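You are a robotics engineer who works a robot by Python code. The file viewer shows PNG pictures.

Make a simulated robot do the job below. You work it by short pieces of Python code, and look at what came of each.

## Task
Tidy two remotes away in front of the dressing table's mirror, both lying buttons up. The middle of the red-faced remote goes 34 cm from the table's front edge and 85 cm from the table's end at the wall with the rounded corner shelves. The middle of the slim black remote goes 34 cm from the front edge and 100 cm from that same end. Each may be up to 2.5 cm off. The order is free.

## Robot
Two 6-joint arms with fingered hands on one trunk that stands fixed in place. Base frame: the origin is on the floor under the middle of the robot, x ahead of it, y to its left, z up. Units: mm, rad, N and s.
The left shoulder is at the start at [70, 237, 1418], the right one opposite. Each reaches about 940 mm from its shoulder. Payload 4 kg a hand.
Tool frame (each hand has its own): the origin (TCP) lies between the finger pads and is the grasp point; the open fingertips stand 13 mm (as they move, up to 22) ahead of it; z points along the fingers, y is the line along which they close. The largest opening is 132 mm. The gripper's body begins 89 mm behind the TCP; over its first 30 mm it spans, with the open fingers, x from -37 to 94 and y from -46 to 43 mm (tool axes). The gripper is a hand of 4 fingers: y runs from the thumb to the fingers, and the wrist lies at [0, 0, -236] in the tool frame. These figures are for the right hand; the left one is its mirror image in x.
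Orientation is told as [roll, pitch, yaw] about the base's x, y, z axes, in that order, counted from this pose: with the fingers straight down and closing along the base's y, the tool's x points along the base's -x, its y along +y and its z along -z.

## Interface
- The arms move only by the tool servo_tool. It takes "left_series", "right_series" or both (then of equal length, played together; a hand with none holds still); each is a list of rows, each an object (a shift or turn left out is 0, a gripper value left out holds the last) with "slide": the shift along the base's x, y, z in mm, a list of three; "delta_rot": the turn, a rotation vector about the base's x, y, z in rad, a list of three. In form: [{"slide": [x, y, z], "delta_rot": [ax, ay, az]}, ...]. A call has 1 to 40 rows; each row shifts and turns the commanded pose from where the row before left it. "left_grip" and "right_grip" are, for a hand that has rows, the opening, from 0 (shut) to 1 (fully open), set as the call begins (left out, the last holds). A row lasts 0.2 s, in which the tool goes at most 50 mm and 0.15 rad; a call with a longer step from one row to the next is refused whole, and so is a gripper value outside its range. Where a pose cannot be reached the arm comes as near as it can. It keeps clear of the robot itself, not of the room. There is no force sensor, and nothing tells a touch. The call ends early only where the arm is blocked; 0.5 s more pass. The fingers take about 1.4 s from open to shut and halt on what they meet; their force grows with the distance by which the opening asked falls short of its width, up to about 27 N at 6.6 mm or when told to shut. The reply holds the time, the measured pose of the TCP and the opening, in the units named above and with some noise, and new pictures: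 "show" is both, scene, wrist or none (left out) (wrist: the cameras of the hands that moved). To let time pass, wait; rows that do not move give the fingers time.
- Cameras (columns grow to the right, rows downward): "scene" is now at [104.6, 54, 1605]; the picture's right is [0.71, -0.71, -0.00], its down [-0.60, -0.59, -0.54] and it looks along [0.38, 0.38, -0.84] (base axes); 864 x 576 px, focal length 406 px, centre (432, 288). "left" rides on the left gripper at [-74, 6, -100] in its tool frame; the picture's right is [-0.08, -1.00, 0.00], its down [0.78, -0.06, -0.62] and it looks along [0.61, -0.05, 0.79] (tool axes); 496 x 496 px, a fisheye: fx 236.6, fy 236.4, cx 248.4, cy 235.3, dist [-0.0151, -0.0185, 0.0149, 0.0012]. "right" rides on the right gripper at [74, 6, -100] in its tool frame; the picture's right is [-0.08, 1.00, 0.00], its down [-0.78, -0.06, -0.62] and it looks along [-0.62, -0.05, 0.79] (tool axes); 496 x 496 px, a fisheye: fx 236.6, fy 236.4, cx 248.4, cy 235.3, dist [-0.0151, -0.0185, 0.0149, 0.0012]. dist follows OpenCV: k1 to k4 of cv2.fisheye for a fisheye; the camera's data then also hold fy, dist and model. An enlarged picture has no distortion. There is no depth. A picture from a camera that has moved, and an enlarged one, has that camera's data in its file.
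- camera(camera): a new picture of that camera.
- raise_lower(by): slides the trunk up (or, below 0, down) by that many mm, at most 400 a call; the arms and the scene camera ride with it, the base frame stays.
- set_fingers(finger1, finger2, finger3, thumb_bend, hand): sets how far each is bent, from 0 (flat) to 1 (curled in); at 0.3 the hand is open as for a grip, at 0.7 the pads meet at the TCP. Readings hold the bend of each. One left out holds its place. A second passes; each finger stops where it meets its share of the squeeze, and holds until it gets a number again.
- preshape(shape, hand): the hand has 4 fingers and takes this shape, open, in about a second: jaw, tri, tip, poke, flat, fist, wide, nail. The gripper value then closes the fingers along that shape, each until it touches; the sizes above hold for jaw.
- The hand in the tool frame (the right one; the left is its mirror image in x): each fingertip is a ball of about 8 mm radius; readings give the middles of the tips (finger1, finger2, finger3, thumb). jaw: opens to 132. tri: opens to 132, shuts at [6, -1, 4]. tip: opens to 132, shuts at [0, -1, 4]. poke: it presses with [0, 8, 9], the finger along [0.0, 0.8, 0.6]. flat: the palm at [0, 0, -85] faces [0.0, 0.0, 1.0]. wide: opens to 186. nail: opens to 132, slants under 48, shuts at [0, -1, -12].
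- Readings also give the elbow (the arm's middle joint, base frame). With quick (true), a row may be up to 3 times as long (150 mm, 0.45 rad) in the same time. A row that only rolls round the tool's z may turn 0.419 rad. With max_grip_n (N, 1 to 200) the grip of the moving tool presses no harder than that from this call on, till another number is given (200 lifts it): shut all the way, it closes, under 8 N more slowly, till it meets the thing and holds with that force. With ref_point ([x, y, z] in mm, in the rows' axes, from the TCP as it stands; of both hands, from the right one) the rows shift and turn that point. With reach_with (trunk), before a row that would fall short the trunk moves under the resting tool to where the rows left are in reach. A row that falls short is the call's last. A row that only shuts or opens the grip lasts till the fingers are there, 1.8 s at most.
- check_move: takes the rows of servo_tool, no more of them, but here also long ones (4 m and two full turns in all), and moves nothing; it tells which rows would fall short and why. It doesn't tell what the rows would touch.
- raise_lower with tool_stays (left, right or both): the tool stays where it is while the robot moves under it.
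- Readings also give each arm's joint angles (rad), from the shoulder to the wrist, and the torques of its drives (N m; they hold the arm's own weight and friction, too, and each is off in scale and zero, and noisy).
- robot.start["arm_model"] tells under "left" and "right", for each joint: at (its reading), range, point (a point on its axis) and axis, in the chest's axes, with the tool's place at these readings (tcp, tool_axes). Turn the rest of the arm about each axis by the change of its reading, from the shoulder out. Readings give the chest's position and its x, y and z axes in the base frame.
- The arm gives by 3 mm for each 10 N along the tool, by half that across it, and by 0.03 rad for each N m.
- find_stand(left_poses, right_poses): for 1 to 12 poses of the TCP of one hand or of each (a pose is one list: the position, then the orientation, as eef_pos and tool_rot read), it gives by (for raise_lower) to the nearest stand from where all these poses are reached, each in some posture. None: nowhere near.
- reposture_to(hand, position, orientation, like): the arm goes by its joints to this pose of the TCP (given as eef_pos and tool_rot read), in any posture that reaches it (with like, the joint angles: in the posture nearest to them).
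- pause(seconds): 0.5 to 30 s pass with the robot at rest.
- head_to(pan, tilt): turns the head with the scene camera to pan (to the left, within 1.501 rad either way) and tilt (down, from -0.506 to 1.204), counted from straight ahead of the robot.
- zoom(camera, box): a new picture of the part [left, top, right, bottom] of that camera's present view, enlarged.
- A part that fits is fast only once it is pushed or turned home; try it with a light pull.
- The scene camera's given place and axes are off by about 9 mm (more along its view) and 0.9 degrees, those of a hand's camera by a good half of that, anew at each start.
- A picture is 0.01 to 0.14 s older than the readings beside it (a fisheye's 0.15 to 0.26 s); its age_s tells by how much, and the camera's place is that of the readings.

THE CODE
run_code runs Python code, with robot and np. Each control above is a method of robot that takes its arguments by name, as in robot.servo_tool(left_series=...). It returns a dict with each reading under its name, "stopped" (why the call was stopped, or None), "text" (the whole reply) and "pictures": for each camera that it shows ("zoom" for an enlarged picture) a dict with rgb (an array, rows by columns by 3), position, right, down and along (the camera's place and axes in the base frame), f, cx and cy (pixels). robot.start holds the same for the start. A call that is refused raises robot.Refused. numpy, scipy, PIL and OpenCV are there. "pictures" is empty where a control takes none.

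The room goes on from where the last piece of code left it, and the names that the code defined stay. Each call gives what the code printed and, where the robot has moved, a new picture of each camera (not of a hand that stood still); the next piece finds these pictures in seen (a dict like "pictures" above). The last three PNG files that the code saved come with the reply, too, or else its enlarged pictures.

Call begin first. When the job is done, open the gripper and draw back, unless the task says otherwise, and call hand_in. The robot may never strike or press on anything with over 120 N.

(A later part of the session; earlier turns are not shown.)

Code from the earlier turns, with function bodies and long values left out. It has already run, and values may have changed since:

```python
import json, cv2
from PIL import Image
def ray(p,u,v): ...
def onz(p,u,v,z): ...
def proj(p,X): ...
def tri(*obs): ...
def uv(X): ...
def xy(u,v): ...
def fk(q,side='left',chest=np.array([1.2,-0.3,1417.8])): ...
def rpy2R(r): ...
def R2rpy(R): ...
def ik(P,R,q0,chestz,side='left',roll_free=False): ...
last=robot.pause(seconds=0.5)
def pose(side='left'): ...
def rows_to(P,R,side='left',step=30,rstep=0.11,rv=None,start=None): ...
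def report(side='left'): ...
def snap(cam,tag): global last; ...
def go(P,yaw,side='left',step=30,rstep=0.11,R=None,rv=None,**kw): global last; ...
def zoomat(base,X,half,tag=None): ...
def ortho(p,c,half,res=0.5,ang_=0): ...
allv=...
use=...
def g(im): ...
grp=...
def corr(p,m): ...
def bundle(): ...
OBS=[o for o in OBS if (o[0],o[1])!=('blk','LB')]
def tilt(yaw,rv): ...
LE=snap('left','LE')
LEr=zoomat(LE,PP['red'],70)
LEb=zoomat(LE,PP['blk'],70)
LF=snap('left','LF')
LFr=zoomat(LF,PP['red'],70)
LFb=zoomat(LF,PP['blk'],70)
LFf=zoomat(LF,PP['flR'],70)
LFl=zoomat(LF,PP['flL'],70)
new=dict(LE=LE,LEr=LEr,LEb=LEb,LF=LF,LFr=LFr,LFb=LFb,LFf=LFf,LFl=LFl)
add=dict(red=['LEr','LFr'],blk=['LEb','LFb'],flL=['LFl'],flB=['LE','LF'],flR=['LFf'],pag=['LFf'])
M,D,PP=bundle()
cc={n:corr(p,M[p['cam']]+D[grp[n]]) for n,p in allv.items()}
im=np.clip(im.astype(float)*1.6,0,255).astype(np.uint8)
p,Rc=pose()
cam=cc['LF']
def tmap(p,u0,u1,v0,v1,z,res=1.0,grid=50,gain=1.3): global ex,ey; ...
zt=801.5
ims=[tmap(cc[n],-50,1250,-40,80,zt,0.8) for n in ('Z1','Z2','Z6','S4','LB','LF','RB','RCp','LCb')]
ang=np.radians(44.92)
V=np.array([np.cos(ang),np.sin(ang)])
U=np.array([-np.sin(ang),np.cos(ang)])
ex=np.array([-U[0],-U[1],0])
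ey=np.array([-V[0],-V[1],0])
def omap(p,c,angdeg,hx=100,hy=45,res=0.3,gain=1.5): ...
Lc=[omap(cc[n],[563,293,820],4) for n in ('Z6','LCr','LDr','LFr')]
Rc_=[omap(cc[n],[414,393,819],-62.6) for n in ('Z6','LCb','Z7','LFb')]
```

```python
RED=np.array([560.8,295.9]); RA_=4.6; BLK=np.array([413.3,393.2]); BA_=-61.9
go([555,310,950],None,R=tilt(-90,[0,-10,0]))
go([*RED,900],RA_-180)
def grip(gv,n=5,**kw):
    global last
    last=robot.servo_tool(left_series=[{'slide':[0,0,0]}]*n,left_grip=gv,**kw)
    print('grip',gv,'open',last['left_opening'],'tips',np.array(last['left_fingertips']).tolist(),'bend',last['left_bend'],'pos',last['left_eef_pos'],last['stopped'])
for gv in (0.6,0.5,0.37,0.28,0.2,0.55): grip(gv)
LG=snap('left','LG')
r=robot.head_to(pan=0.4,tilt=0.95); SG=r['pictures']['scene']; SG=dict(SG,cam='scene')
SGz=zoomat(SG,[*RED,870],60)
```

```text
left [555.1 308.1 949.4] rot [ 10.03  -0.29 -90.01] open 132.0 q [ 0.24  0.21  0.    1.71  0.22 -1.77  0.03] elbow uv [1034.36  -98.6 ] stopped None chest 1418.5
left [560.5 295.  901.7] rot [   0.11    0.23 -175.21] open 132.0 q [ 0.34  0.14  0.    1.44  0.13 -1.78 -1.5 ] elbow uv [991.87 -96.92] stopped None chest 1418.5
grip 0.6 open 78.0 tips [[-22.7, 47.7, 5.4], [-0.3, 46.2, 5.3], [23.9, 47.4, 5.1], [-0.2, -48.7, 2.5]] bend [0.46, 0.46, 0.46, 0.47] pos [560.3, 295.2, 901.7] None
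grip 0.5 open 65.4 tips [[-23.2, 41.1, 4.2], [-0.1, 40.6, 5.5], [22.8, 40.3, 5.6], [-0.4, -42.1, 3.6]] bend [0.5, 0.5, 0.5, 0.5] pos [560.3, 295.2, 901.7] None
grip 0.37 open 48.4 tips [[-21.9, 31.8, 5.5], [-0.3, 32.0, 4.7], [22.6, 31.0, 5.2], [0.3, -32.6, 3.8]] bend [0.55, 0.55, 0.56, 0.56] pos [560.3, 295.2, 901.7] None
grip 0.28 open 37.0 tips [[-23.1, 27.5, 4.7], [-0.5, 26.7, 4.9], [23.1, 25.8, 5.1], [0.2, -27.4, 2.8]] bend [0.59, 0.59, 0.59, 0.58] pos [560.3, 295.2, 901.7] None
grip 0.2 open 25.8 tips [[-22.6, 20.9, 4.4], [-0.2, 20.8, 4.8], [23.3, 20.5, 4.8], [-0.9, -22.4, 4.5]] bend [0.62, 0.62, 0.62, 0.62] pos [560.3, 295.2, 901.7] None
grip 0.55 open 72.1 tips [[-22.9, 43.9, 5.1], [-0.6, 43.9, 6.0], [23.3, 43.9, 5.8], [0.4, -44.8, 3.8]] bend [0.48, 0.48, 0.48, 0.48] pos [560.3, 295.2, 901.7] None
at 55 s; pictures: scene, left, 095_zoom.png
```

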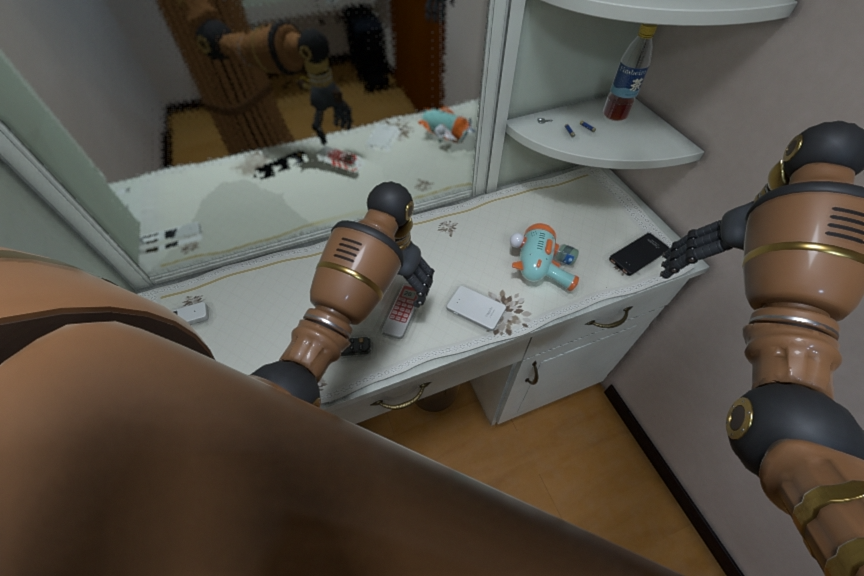

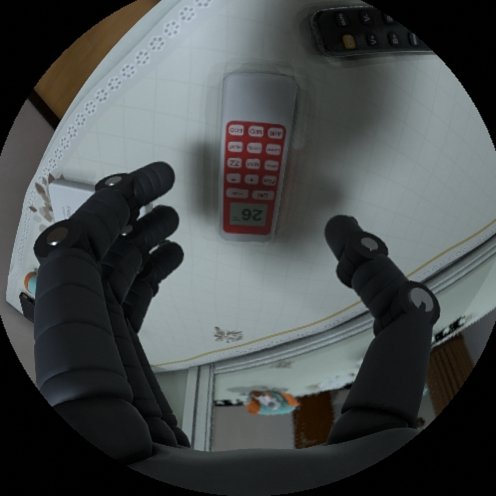

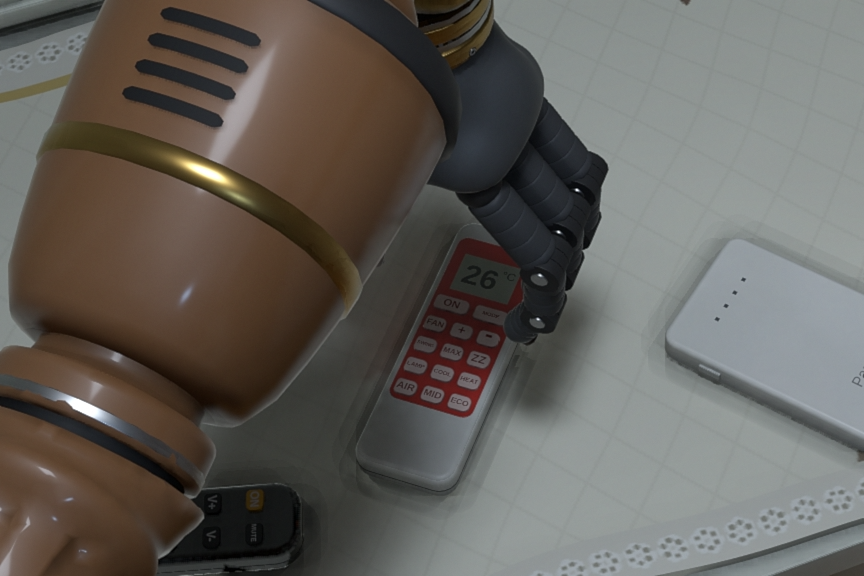

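```python
last=robot.raise_lower(by=-40,tool_stays='left'); report()
go([*RED,850],RA_-180,step=15)
go([*RED,826],RA_-180,step=8)
def stat(): print(np.array(last['left_eef_pos']),np.degrees(last['left_tool_rot']),'tq',last['left_joint torques'],'tipz',[t[2] for t in last['left_fingertips']],last['left_opening'])
def nudge(d,**kw):
    global last
    last=robot.servo_tool(left_series=[{'slide':[float(x) for x in d]},{'slide':[0,0,0]}],**kw); stat()
stat()
for i in range(3): nudge([0,0,-2])
LH=snap('left','LH'); 
Image.fromarray(cv2.resize(np.clip(LH['rgb']*1.5,0,255).astype(np.uint8),None,fx=2,fy=2,interpolation=cv2.INTER_CUBIC)).save('a.png')
```

```text
left [560.1 295.5 901.6] rot [   0.11    0.23 -175.1 ] open 72.2 q [ 0.36  0.15  0.    1.53  0.15 -1.89 -1.49] elbow uv [988.42 -86.37] stopped None chest 1379.6
left [559.2 295.7 848.5] rot [   0.11   -0.06 -175.67] open 72.2 q [ 0.34  0.13  0.    1.41  0.13 -1.74 -1.51] elbow uv [991.09 -93.31] stopped None chest 1379.6
left [562.  295.6 825.4] rot [  -0.29   -0.29 -175.5 ] open 72.2 q [ 0.35  0.12  0.    1.33  0.11 -1.68 -1.52] elbow uv [984.8  -96.48] stopped None chest 1379.5
[562.  295.6 825.4] [  -0.29   -0.29 -175.5 ] tq [13.79, 0.8, -0.37, 9.89, -0.21, -0.1, -0.01] tipz [5.1, 6.0, 5.8, 3.8] 72.2
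[562.2 296.5 823.1] [  -0.34   -0.17 -175.44] tq [14.48, 1.09, -0.34, 9.2, -0.09, 0.02, -0.03] tipz [5.1, 6.0, 5.8, 3.8] 72.2
[560.2 296.2 820.5] [  -0.34   -0.17 -175.44] tq [14.67, 0.27, -0.34, 9.07, -0.17, 0.06, -0.06] tipz [5.1, 6.0, 5.8, 3.8] 72.2
[561.3 297.3 819.6] [  -0.34   -0.17 -175.44] tq [14.07, -0.05, -0.15, 9.8, -0.24, 0.05, 0.01] tipz [5.1, 6.0, 5.8, 3.8] 72.2
at 62 s; pictures: scene, right, left, a.png
```

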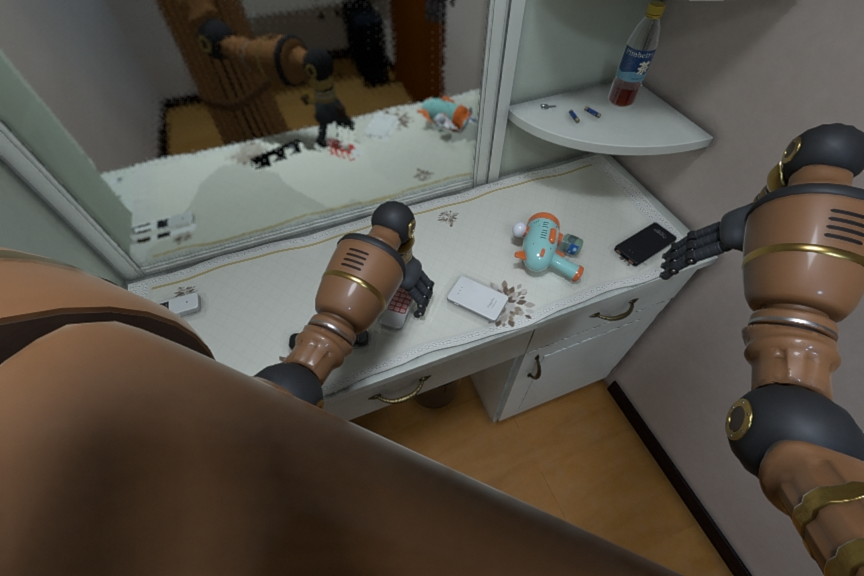

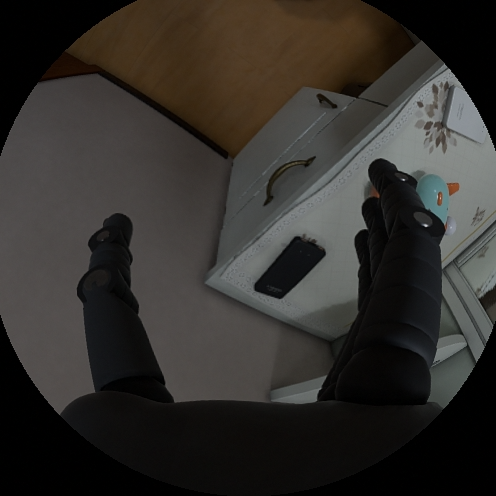

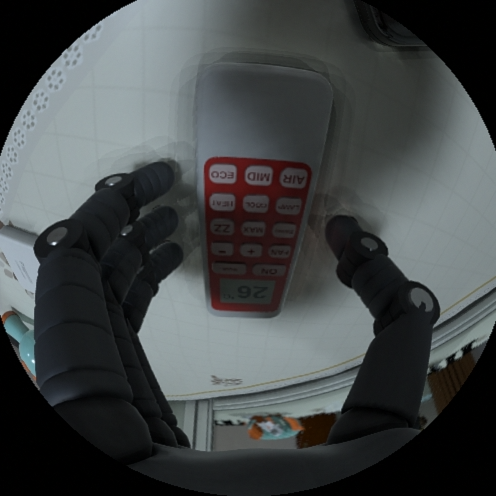

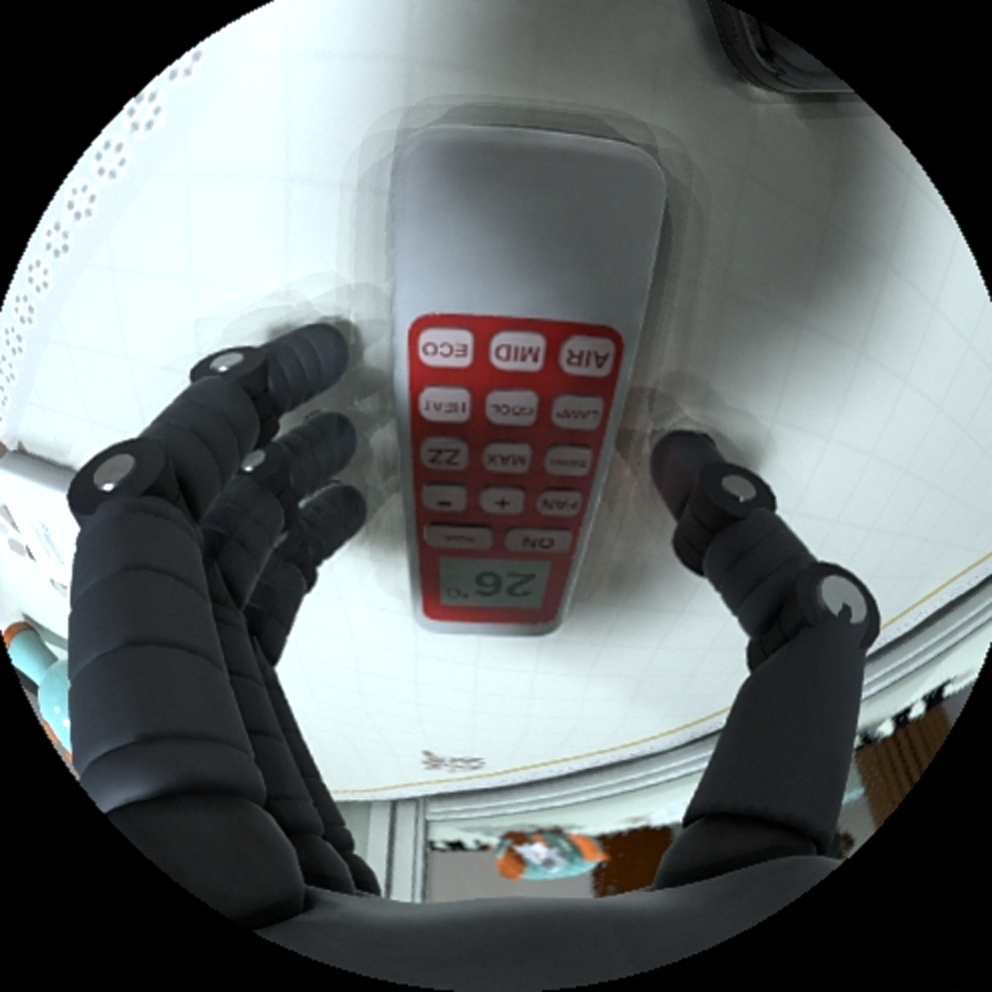

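```python
for i in range(5):
    nudge([0,0,-1.5])
    if last['left_joint torques'][0]<12.6: print('touch'); break
```

```text
[561.2 297.8 819.5] [  -0.29   -0.11 -175.44] tq [13.96, 1.16, -0.4, 9.19, -0.15, 0.0, -0.06] tipz [5.1, 6.0, 5.8, 3.8] 72.3
[561.  296.6 818.5] [  -0.29    0.   -175.44] tq [13.37, 0.73, -0.27, 9.14, -0.05, -0.23, -0.01] tipz [5.1, 6.0, 5.8, 3.8] 72.3
[561. 298. 817.] [  -0.17    0.   -175.44] tq [13.04, 0.6, -0.22, 8.04, -0.1, 0.07, -0.06] tipz [5.1, 6.0, 5.8, 3.8] 72.3
[561.4 297.6 816.5] [  -0.06   -0.06 -175.73] tq [13.05, -0.82, -0.29, 7.7, -0.02, 0.38, -0.03] tipz [5.1, 6.0, 5.8, 3.9] 72.3
[561.5 296.2 816.7] [   0.06    0.   -175.73] tq [10.92, 0.39, -0.29, 6.62, -0.12, 0.22, 0.02] tipz [5.1, 6.0, 5.8, 3.9] 72.5
touch
at 65 s; pictures: scene, left
```

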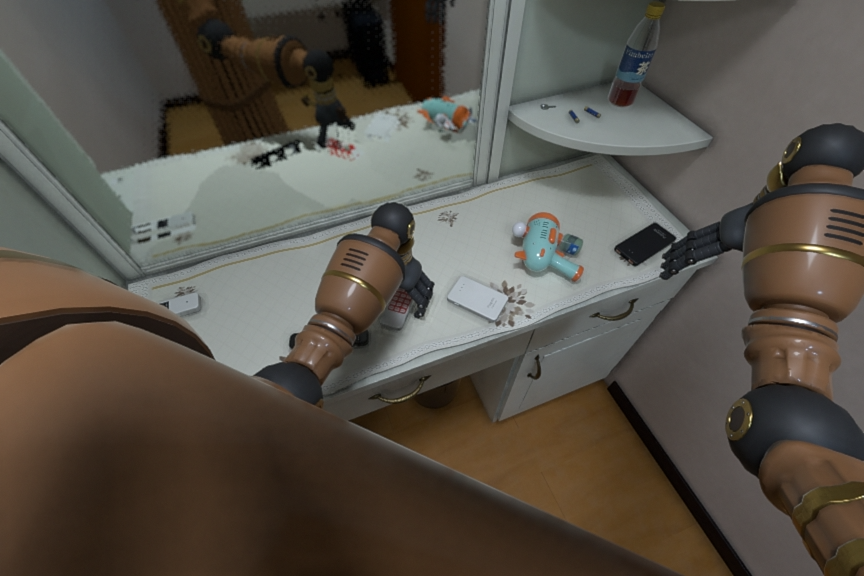

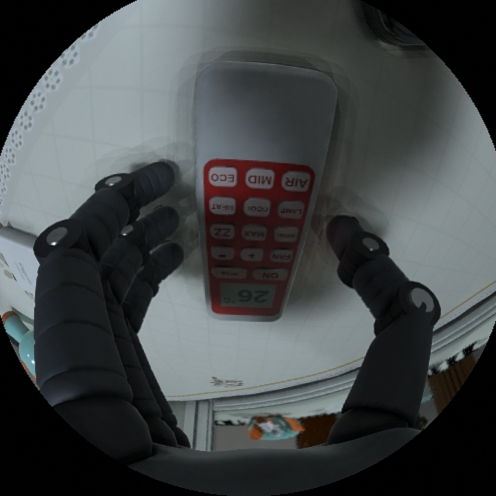

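```python
nudge([0,0,4.5]); nudge([0,0,1.0])
```

```text
[561.7 296.9 817.5] [  -0.06   -0.06 -175.73] tq [13.43, -0.45, -0.16, 8.5, -0.2, 0.17, -0.04] tipz [5.1, 6.0, 6.2, 3.9] 73.1
[561.2 297.4 818.7] [  -0.23   -0.23 -175.55] tq [14.61, 0.03, -0.14, 9.06, -0.16, 0.09, 0.01] tipz [5.1, 5.4, 5.2, 3.9] 73.3
at 66 s; pictures: scene
```

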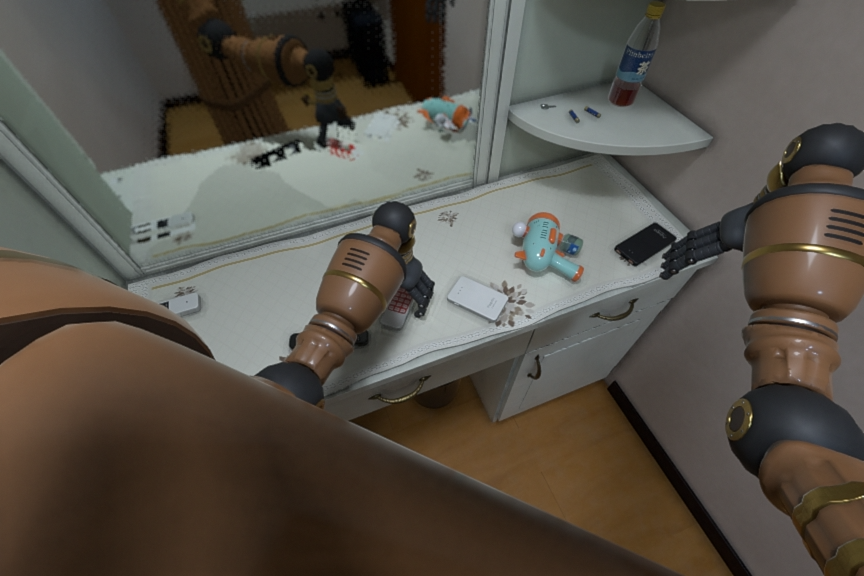

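```python
grip(0.42,n=3,max_grip_n=12)
grip(0.0,n=6,max_grip_n=12); stat()
LI=snap('left','LI'); pI=pose()
last=robot.servo_tool(left_series=[{'slide':[0,0,3]}]*4); stat()
LJ=snap('left','LJ'); print(last['left_fingertips'],last['left_opening'])
def big(*ps,name='a.png',gain=1.5,sc=1.5):
    Image.fromarray(np.hstack([cv2.resize(np.clip(p['rgb']*gain,0,255).astype(np.uint8),None,fx=sc,fy=sc,interpolation=cv2.INTER_CUBIC) for p in ps])).save(name)
big(LI,LJ)
```

```text
grip 0.42 open 49.3 tips [[-23.0, 33.3, 4.9], [0.8, 33.1, 4.2], [23.3, 32.3, 5.1], [0.2, -30.7, 2.3]] bend [0.55, 0.55, 0.55, 0.56] pos [560.6, 296.6, 818.1] None
grip 0.0 open 45.7 tips [[-22.9, 30.6, 4.9], [-0.3, 30.7, 4.9], [23.1, 31.0, 5.5], [0.2, -31.8, 3.2]] bend [0.56, 0.56, 0.56, 0.56] pos [560.6, 296.3, 818.4] None
[560.6 296.3 818.4] [  -0.23   -0.23 -175.44] tq [13.87, 1.55, -0.35, 8.78, -0.48, -0.02, -0.02] tipz [4.9, 4.9, 5.5, 3.2] 45.7
[560.9 296.5 829.7] [  -0.29   -0.17 -175.5 ] tq [15.38, 1.15, -0.05, 9.6, -0.06, 0.06, -0.07] tipz [4.9, 4.9, 5.5, 3.2] 45.7
[[-22.9, 30.6, 4.9], [-0.3, 30.7, 4.9], [23.1, 31.0, 5.5], [0.2, -31.8, 3.2]] 45.7
at 71 s; pictures: scene, left, a.png
```

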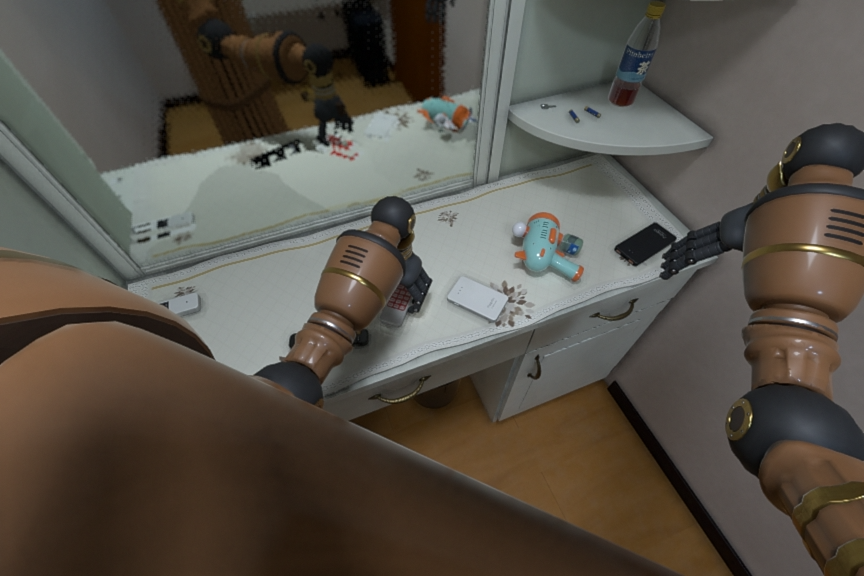

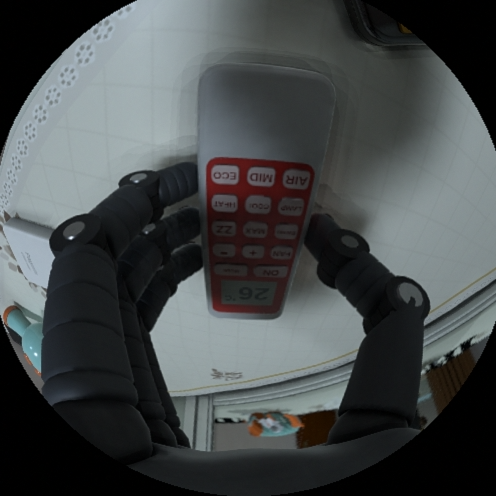

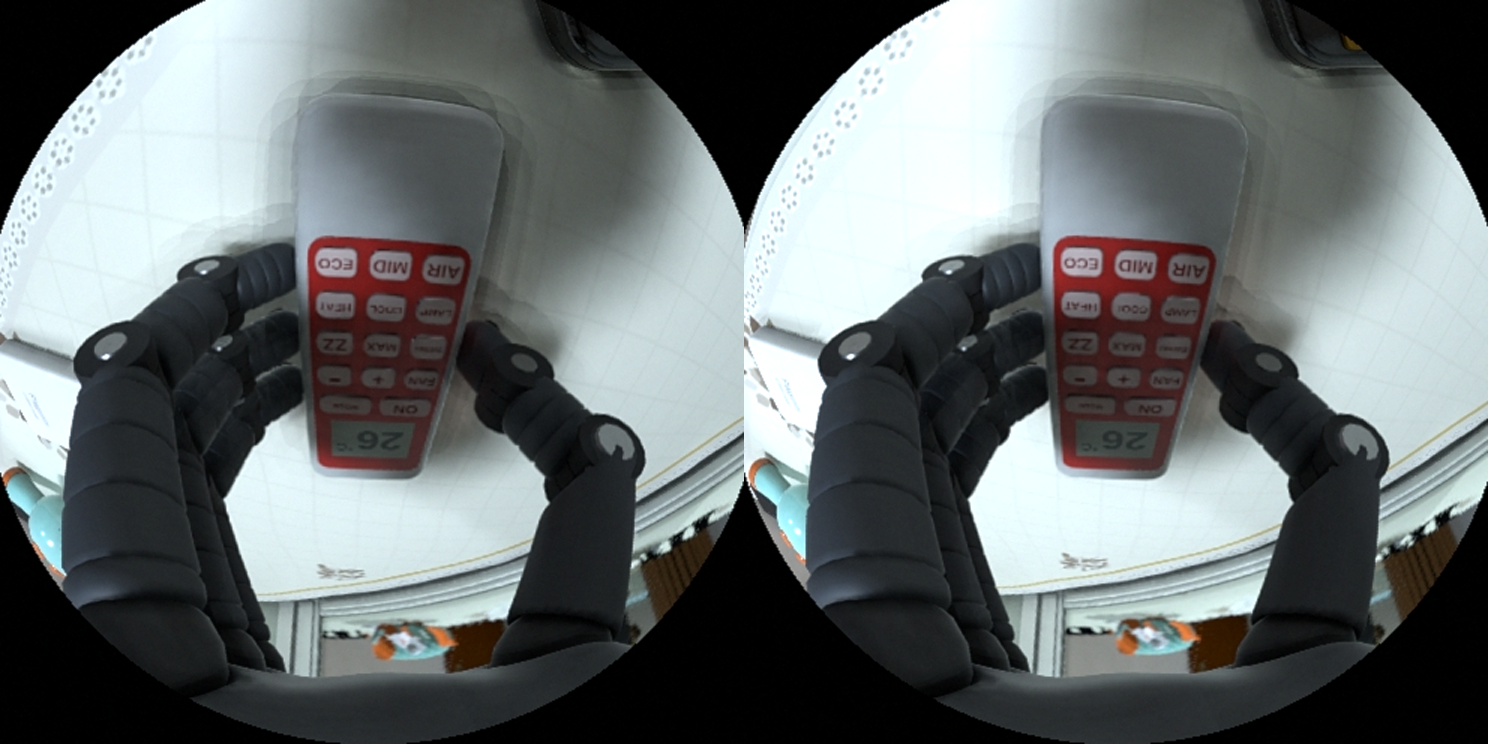

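```python
YAW=44.92-180
go([*RED,865],RA_-180,step=10)
TR=xy(850,340); TB=xy(1000,340)
go([*TR,865],YAW,step=15,rstep=0.06)
go([*TR,828],YAW,step=8); stat()
LK=snap('left','LK'); big(LJ,LK)
```

```text
left [560.2 296.5 865.6] rot [  -0.11    0.11 -175.15] open 45.7 q [ 0.35  0.13  0.    1.44  0.13 -1.79 -1.5 ] elbow uv [988.9  -92.95] stopped None chest 1380.2
left [627.1 492.  865.8] rot [   0.4     0.11 -134.99] open 45.8 q [ 0.69  0.42  0.    0.78  0.32 -1.52 -1.08] elbow uv [999.12  33.47] stopped None chest 1380.2
left [624.5 489.8 828. ] rot [  -0.17    0.34 -135.5 ] open 45.8 q [ 0.73  0.39  0.    0.61  0.29 -1.39 -1.12] elbow uv [986.47  36.24] stopped None chest 1380.2
[624.5 489.8 828. ] [  -0.17    0.34 -135.5 ] tq [18.66, 5.44, -0.48, 8.77, -0.23, 0.06, -0.04] tipz [4.9, 4.9, 5.5, 3.2] 45.8
at 77 s; pictures: scene, left, a.png
```

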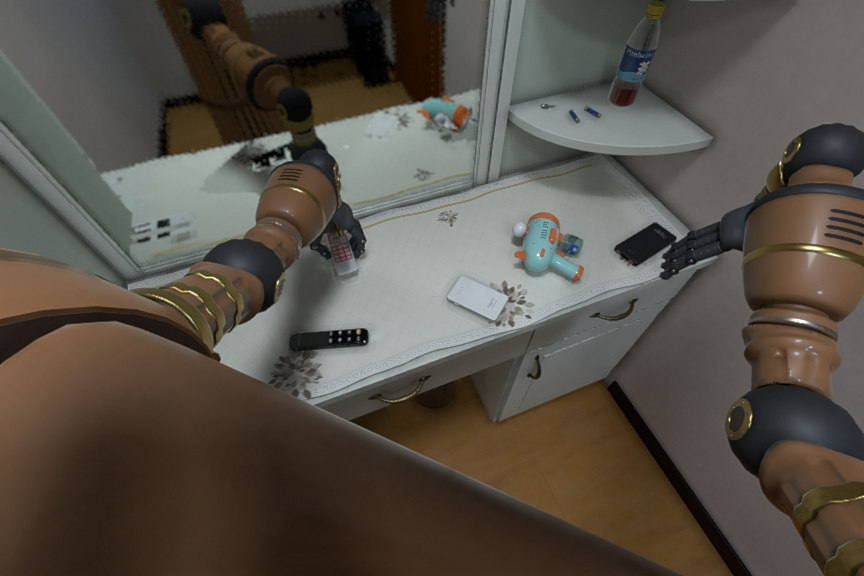

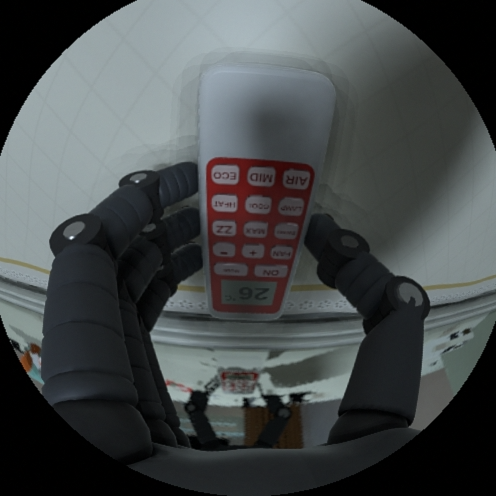

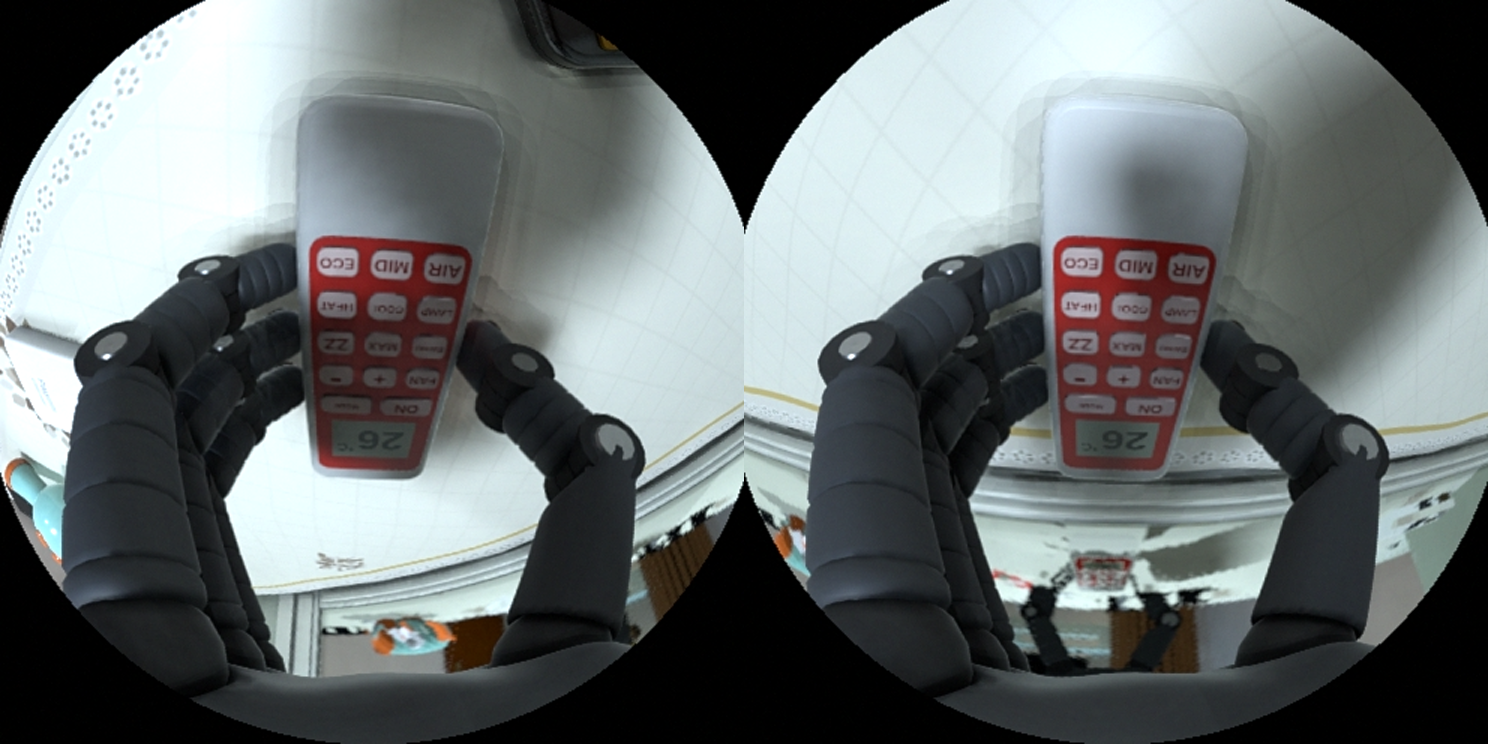

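```python
p,_=pose()
nudge([TR[0]-p[0],TR[1]-p[1],-5])
base=last['left_joint torques'][0]
for i in range(6):
    nudge([0,0,-1.5])
    if last['left_joint torques'][0]<base-2.0 or last['left_eef_pos'][2]<817.3: print('down'); break
```

```text
[625.7 490.9 823.3] [  -0.17    0.34 -135.5 ] tq [18.86, 6.33, -0.07, 9.49, -0.1, -0.05, -0.01] tipz [4.9, 4.9, 5.5, 3.2] 45.8
[626.3 489.7 821.1] [  -0.29    0.23 -135.5 ] tq [19.16, 5.56, -0.17, 8.92, -0.17, 0.07, -0.03] tipz [4.9, 4.9, 5.5, 3.2] 45.8
[626. 491. 820.] [  -0.29    0.23 -135.5 ] tq [18.85, 5.34, -0.38, 9.4, -0.2, 0.03, -0.02] tipz [4.9, 4.9, 5.5, 3.2] 45.8
[626.  491.5 819.6] [  -0.17    0.34 -135.5 ] tq [18.08, 4.9, -0.24, 8.26, -0.06, -0.13, -0.04] tipz [4.9, 4.9, 5.5, 3.2] 45.8
[626.2 491.5 819.3] [  -0.17    0.34 -135.5 ] tq [17.46, 4.25, -0.29, 8.1, -0.1, 0.23, -0.04] tipz [4.9, 4.9, 5.5, 3.2] 45.8
[626.8 490.7 818.3] [  -0.17    0.34 -135.5 ] tq [17.13, 3.85, -0.38, 7.49, -0.13, 0.54, -0.09] tipz [4.9, 4.9, 5.5, 3.2] 45.8
[626.8 490.6 818. ] [  -0.17    0.34 -135.5 ] tq [15.54, 3.12, -0.29, 6.13, -0.12, 0.41, -0.04] tipz [4.9, 4.9, 5.5, 3.2] 45.8
down
at 81 s; pictures: scene, left
```

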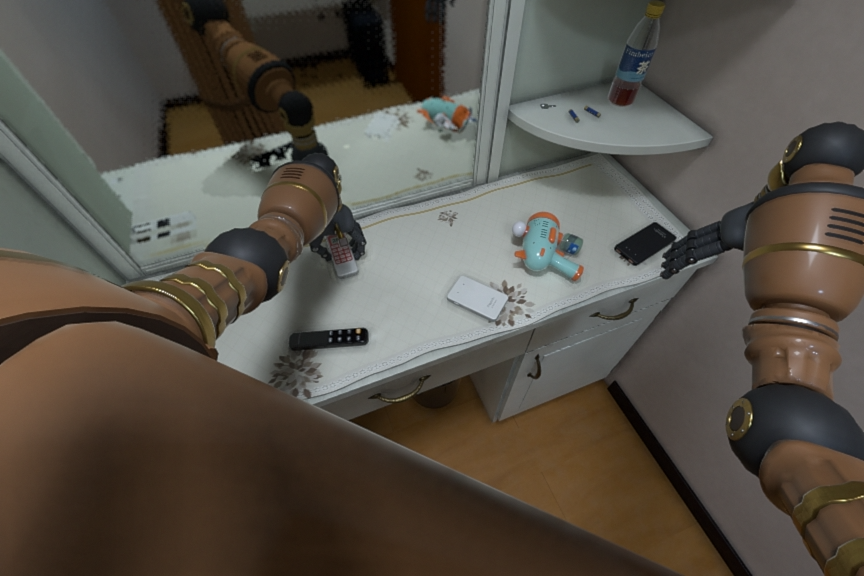

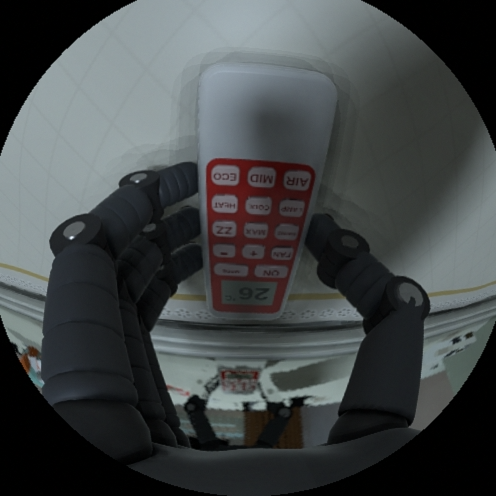

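```python
nudge([0,0,3.5])
grip(0.42,n=3); grip(0.56,n=3)
p,_=pose(); go([p[0],p[1],890],YAW,step=10)
LL=snap('left','LL')
go([*BLK,890],BA_-180,step=25)
grip(0.47,n=3)
LM_=snap('left','LM')
big(LL,LM_)
Image.fromarray(np.vstack([omap(corr(LL,M['left']),[*TR,820],44.92),omap(corr(LM_,M['left']),[*BLK,819],BA_,gain=2.2)])).save('b.png')
```

```text
[626.6 490.8 818.6] [  -0.17    0.23 -135.5 ] tq [16.92, 5.61, -0.24, 8.01, -0.33, 0.0, -0.01] tipz [4.9, 4.9, 5.5, 3.2] 45.8
grip 0.42 open 56.8 tips [[-23.9, 36.0, 4.9], [0.7, 36.7, 5.0], [24.4, 36.7, 5.6], [-0.6, -38.3, 2.8]] bend [0.53, 0.53, 0.53, 0.53] pos [626.5, 491.2, 817.9] None
grip 0.56 open 55.1 tips [[-22.3, 39.2, 4.6], [-0.2, 38.8, 5.7], [23.1, 38.6, 5.6], [0.0, -30.9, 3.1]] bend [0.51, 0.51, 0.51, 0.55] pos [627.3, 490.2, 818.0] None
left [624.8 491.9 887.8] rot [  -0.57   -0.23 -134.82] open 72.8 q [ 0.69  0.43  0.    0.86  0.33 -1.6  -1.06] elbow uv [1005.13   34.52] stopped None chest 1379.0
left [412.8 393.1 892.4] rot [  0.34  -0.11 117.91] open 72.8 q [-0.08  0.61  0.    1.92  0.63 -1.78 -2.46] elbow uv [1202.39  -82.01] stopped None chest 1379.1
grip 0.47 open 62.2 tips [[-23.0, 38.9, 5.1], [-0.4, 38.7, 5.0], [22.7, 38.9, 4.8], [-0.3, -41.0, 2.6]] bend [0.51, 0.51, 0.51, 0.51] pos [412.7, 393.7, 891.2] None
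at 93 s; pictures: scene, left, a.png, b.png
```

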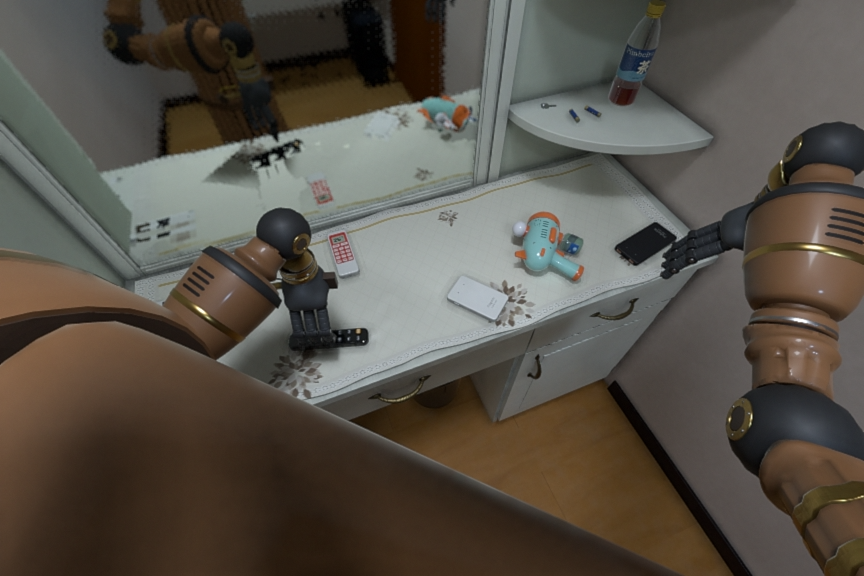

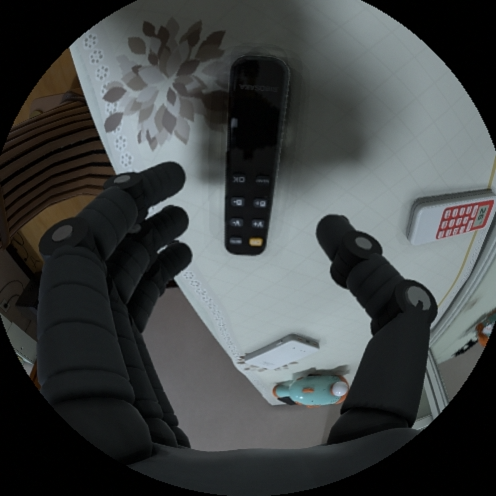

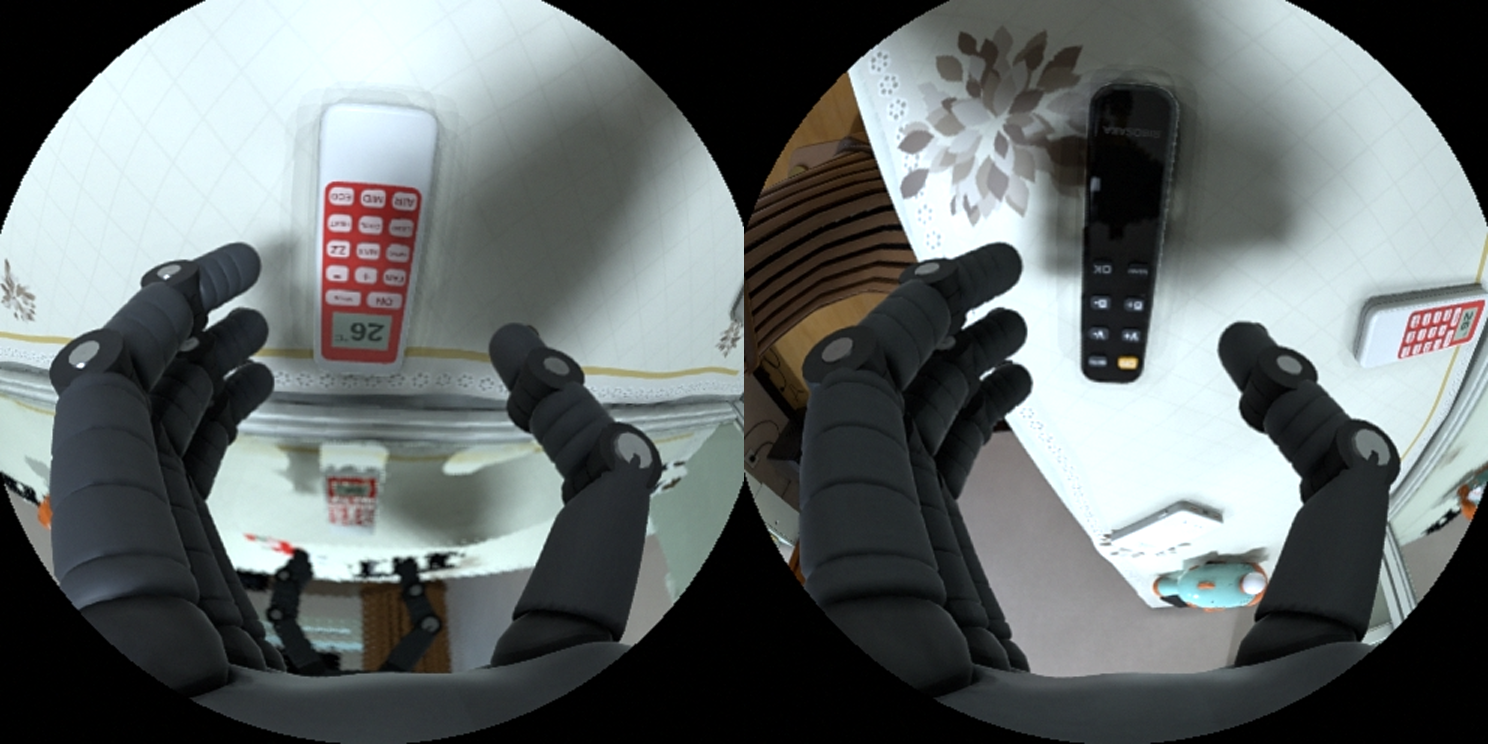

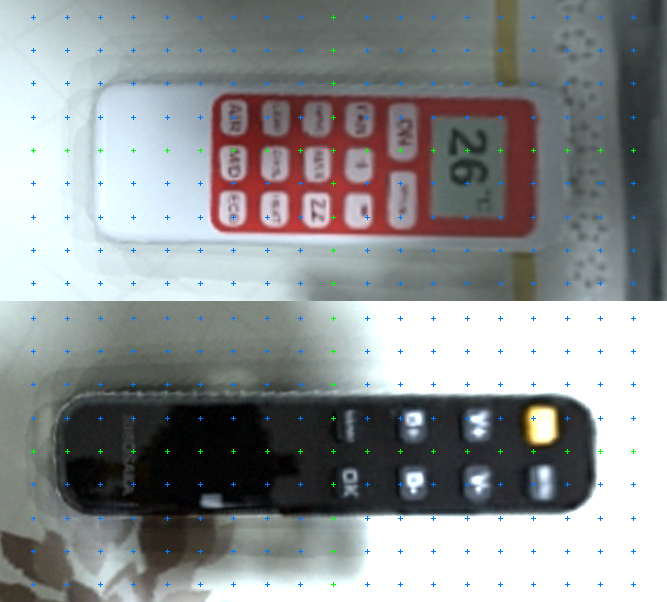

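```python
go([*BLK,850],BA_-180,step=12)
go([*BLK,826],BA_-180,step=8); stat()
p,_=pose(); nudge([BLK[0]-p[0],BLK[1]-p[1],821.5-p[2]])
p,_=pose(); nudge([0,0,818.8-p[2]])
LN=snap('left','LN'); stat(); big(LN,sc=2,gain=2)
```

```text
left [414.  393.3 850.1] rot [  0.06  -0.06 117.91] open 62.1 q [-0.09  0.54  0.    1.83  0.54 -1.7  -2.52] elbow uv [1191.13  -98.75] stopped None chest 1379.1
left [413.7 391.5 825.4] rot [  0.06  -0.06 118.03] open 62.1 q [-0.1   0.5   0.    1.77  0.5  -1.65 -2.56] elbow uv [1182.56 -108.28] stopped None chest 1379.1
[413.7 391.5 825.4] [  0.06  -0.06 118.03] tq [7.48, 6.97, -0.31, 8.29, -0.23, -0.01, -0.03] tipz [5.1, 5.0, 4.8, 2.6] 62.1
[412.8 394.6 821.5] [  0.06   0.06 118.03] tq [6.78, 7.96, -0.2, 8.61, -0.1, 0.06, -0.02] tipz [5.1, 5.0, 4.8, 2.6] 62.1
[413.2 394.5 818.9] [  0.06   0.06 118.03] tq [7.47, 7.23, -0.22, 8.38, -0.23, 0.0, -0.04] tipz [5.1, 5.0, 4.8, 2.6] 62.1
[413.2 394.6 819.1] [  0.06   0.06 118.03] tq [6.98, 7.75, -0.22, 8.62, -0.21, 0.0, -0.03] tipz [5.1, 5.0, 4.8, 2.6] 62.1
at 97 s; pictures: scene, left, a.png
```

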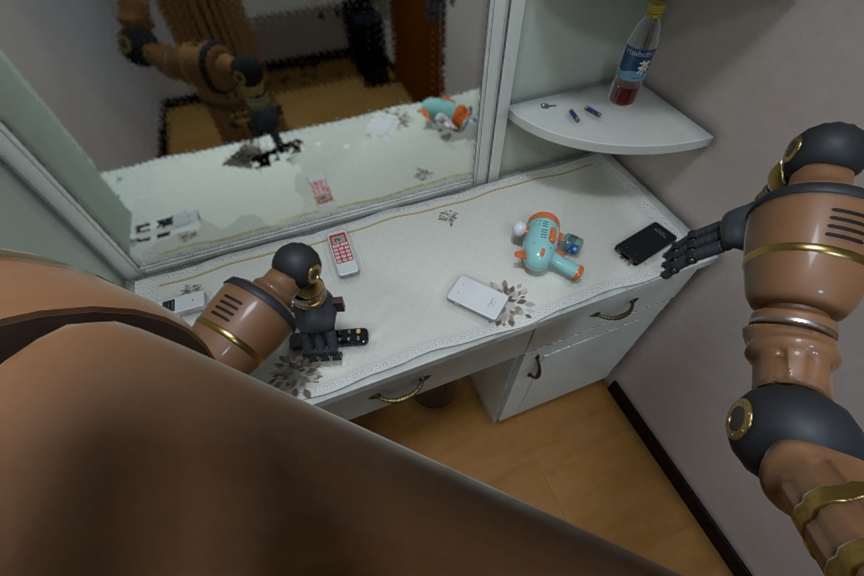

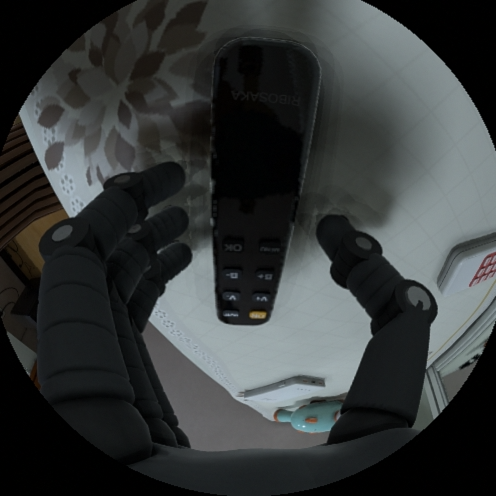

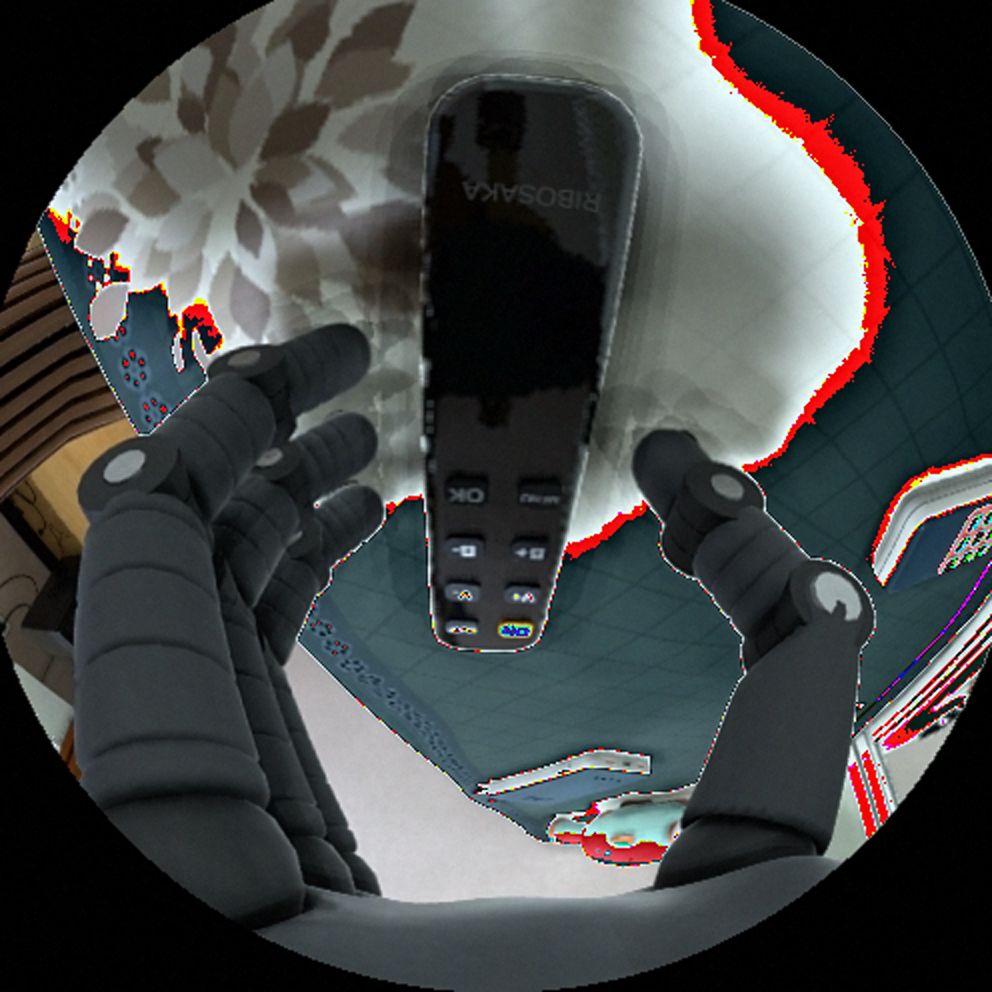

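```python
grip(0.34,n=3,max_grip_n=12)
grip(0.0,n=6,max_grip_n=12); stat()
LO=snap('left','LO'); pO=pose()
last=robot.servo_tool(left_series=[{'slide':[0,0,3]}]*4); stat()
LP=snap('left','LP'); print(last['left_fingertips'],last['left_opening'])
big(LO,LP,gain=1.8)
Image.fromarray(omap(corr(LO,M['left']),[*pO[0][:2],819],BA_,gain=2.2)).save('b.png')
```

```text
grip 0.34 open 43.5 tips [[-23.6, 29.2, 4.3], [0.4, 30.5, 5.3], [22.5, 30.2, 5.0], [0.4, -31.8, 3.9]] bend [0.57, 0.57, 0.57, 0.57] pos [413.3, 394.6, 819.1] None
grip 0.0 open 32.9 tips [[-23.1, 25.1, 5.1], [-0.3, 25.4, 5.0], [22.4, 24.4, 5.2], [0.1, -26.2, 3.0]] bend [0.6, 0.6, 0.6, 0.6] pos [413.1, 394.6, 818.9] None
[413.1 394.6 818.9] [  0.06  -0.06 118.03] tq [7.38, 7.05, -0.33, 8.45, -0.23, 0.03, -0.05] tipz [5.1, 5.0, 5.2, 3.0] 32.9
[413.3 394.  831.1] [  0.06   0.06 118.03] tq [7.64, 8.04, -0.25, 8.51, -0.16, -0.12, -0.03] tipz [5.1, 5.0, 5.2, 3.0] 32.9
[[-23.1, 25.1, 5.1], [-0.3, 25.4, 5.0], [22.4, 24.4, 5.2], [0.1, -26.2, 3.0]] 32.9
at 102 s; pictures: scene, left, a.png, b.png
```

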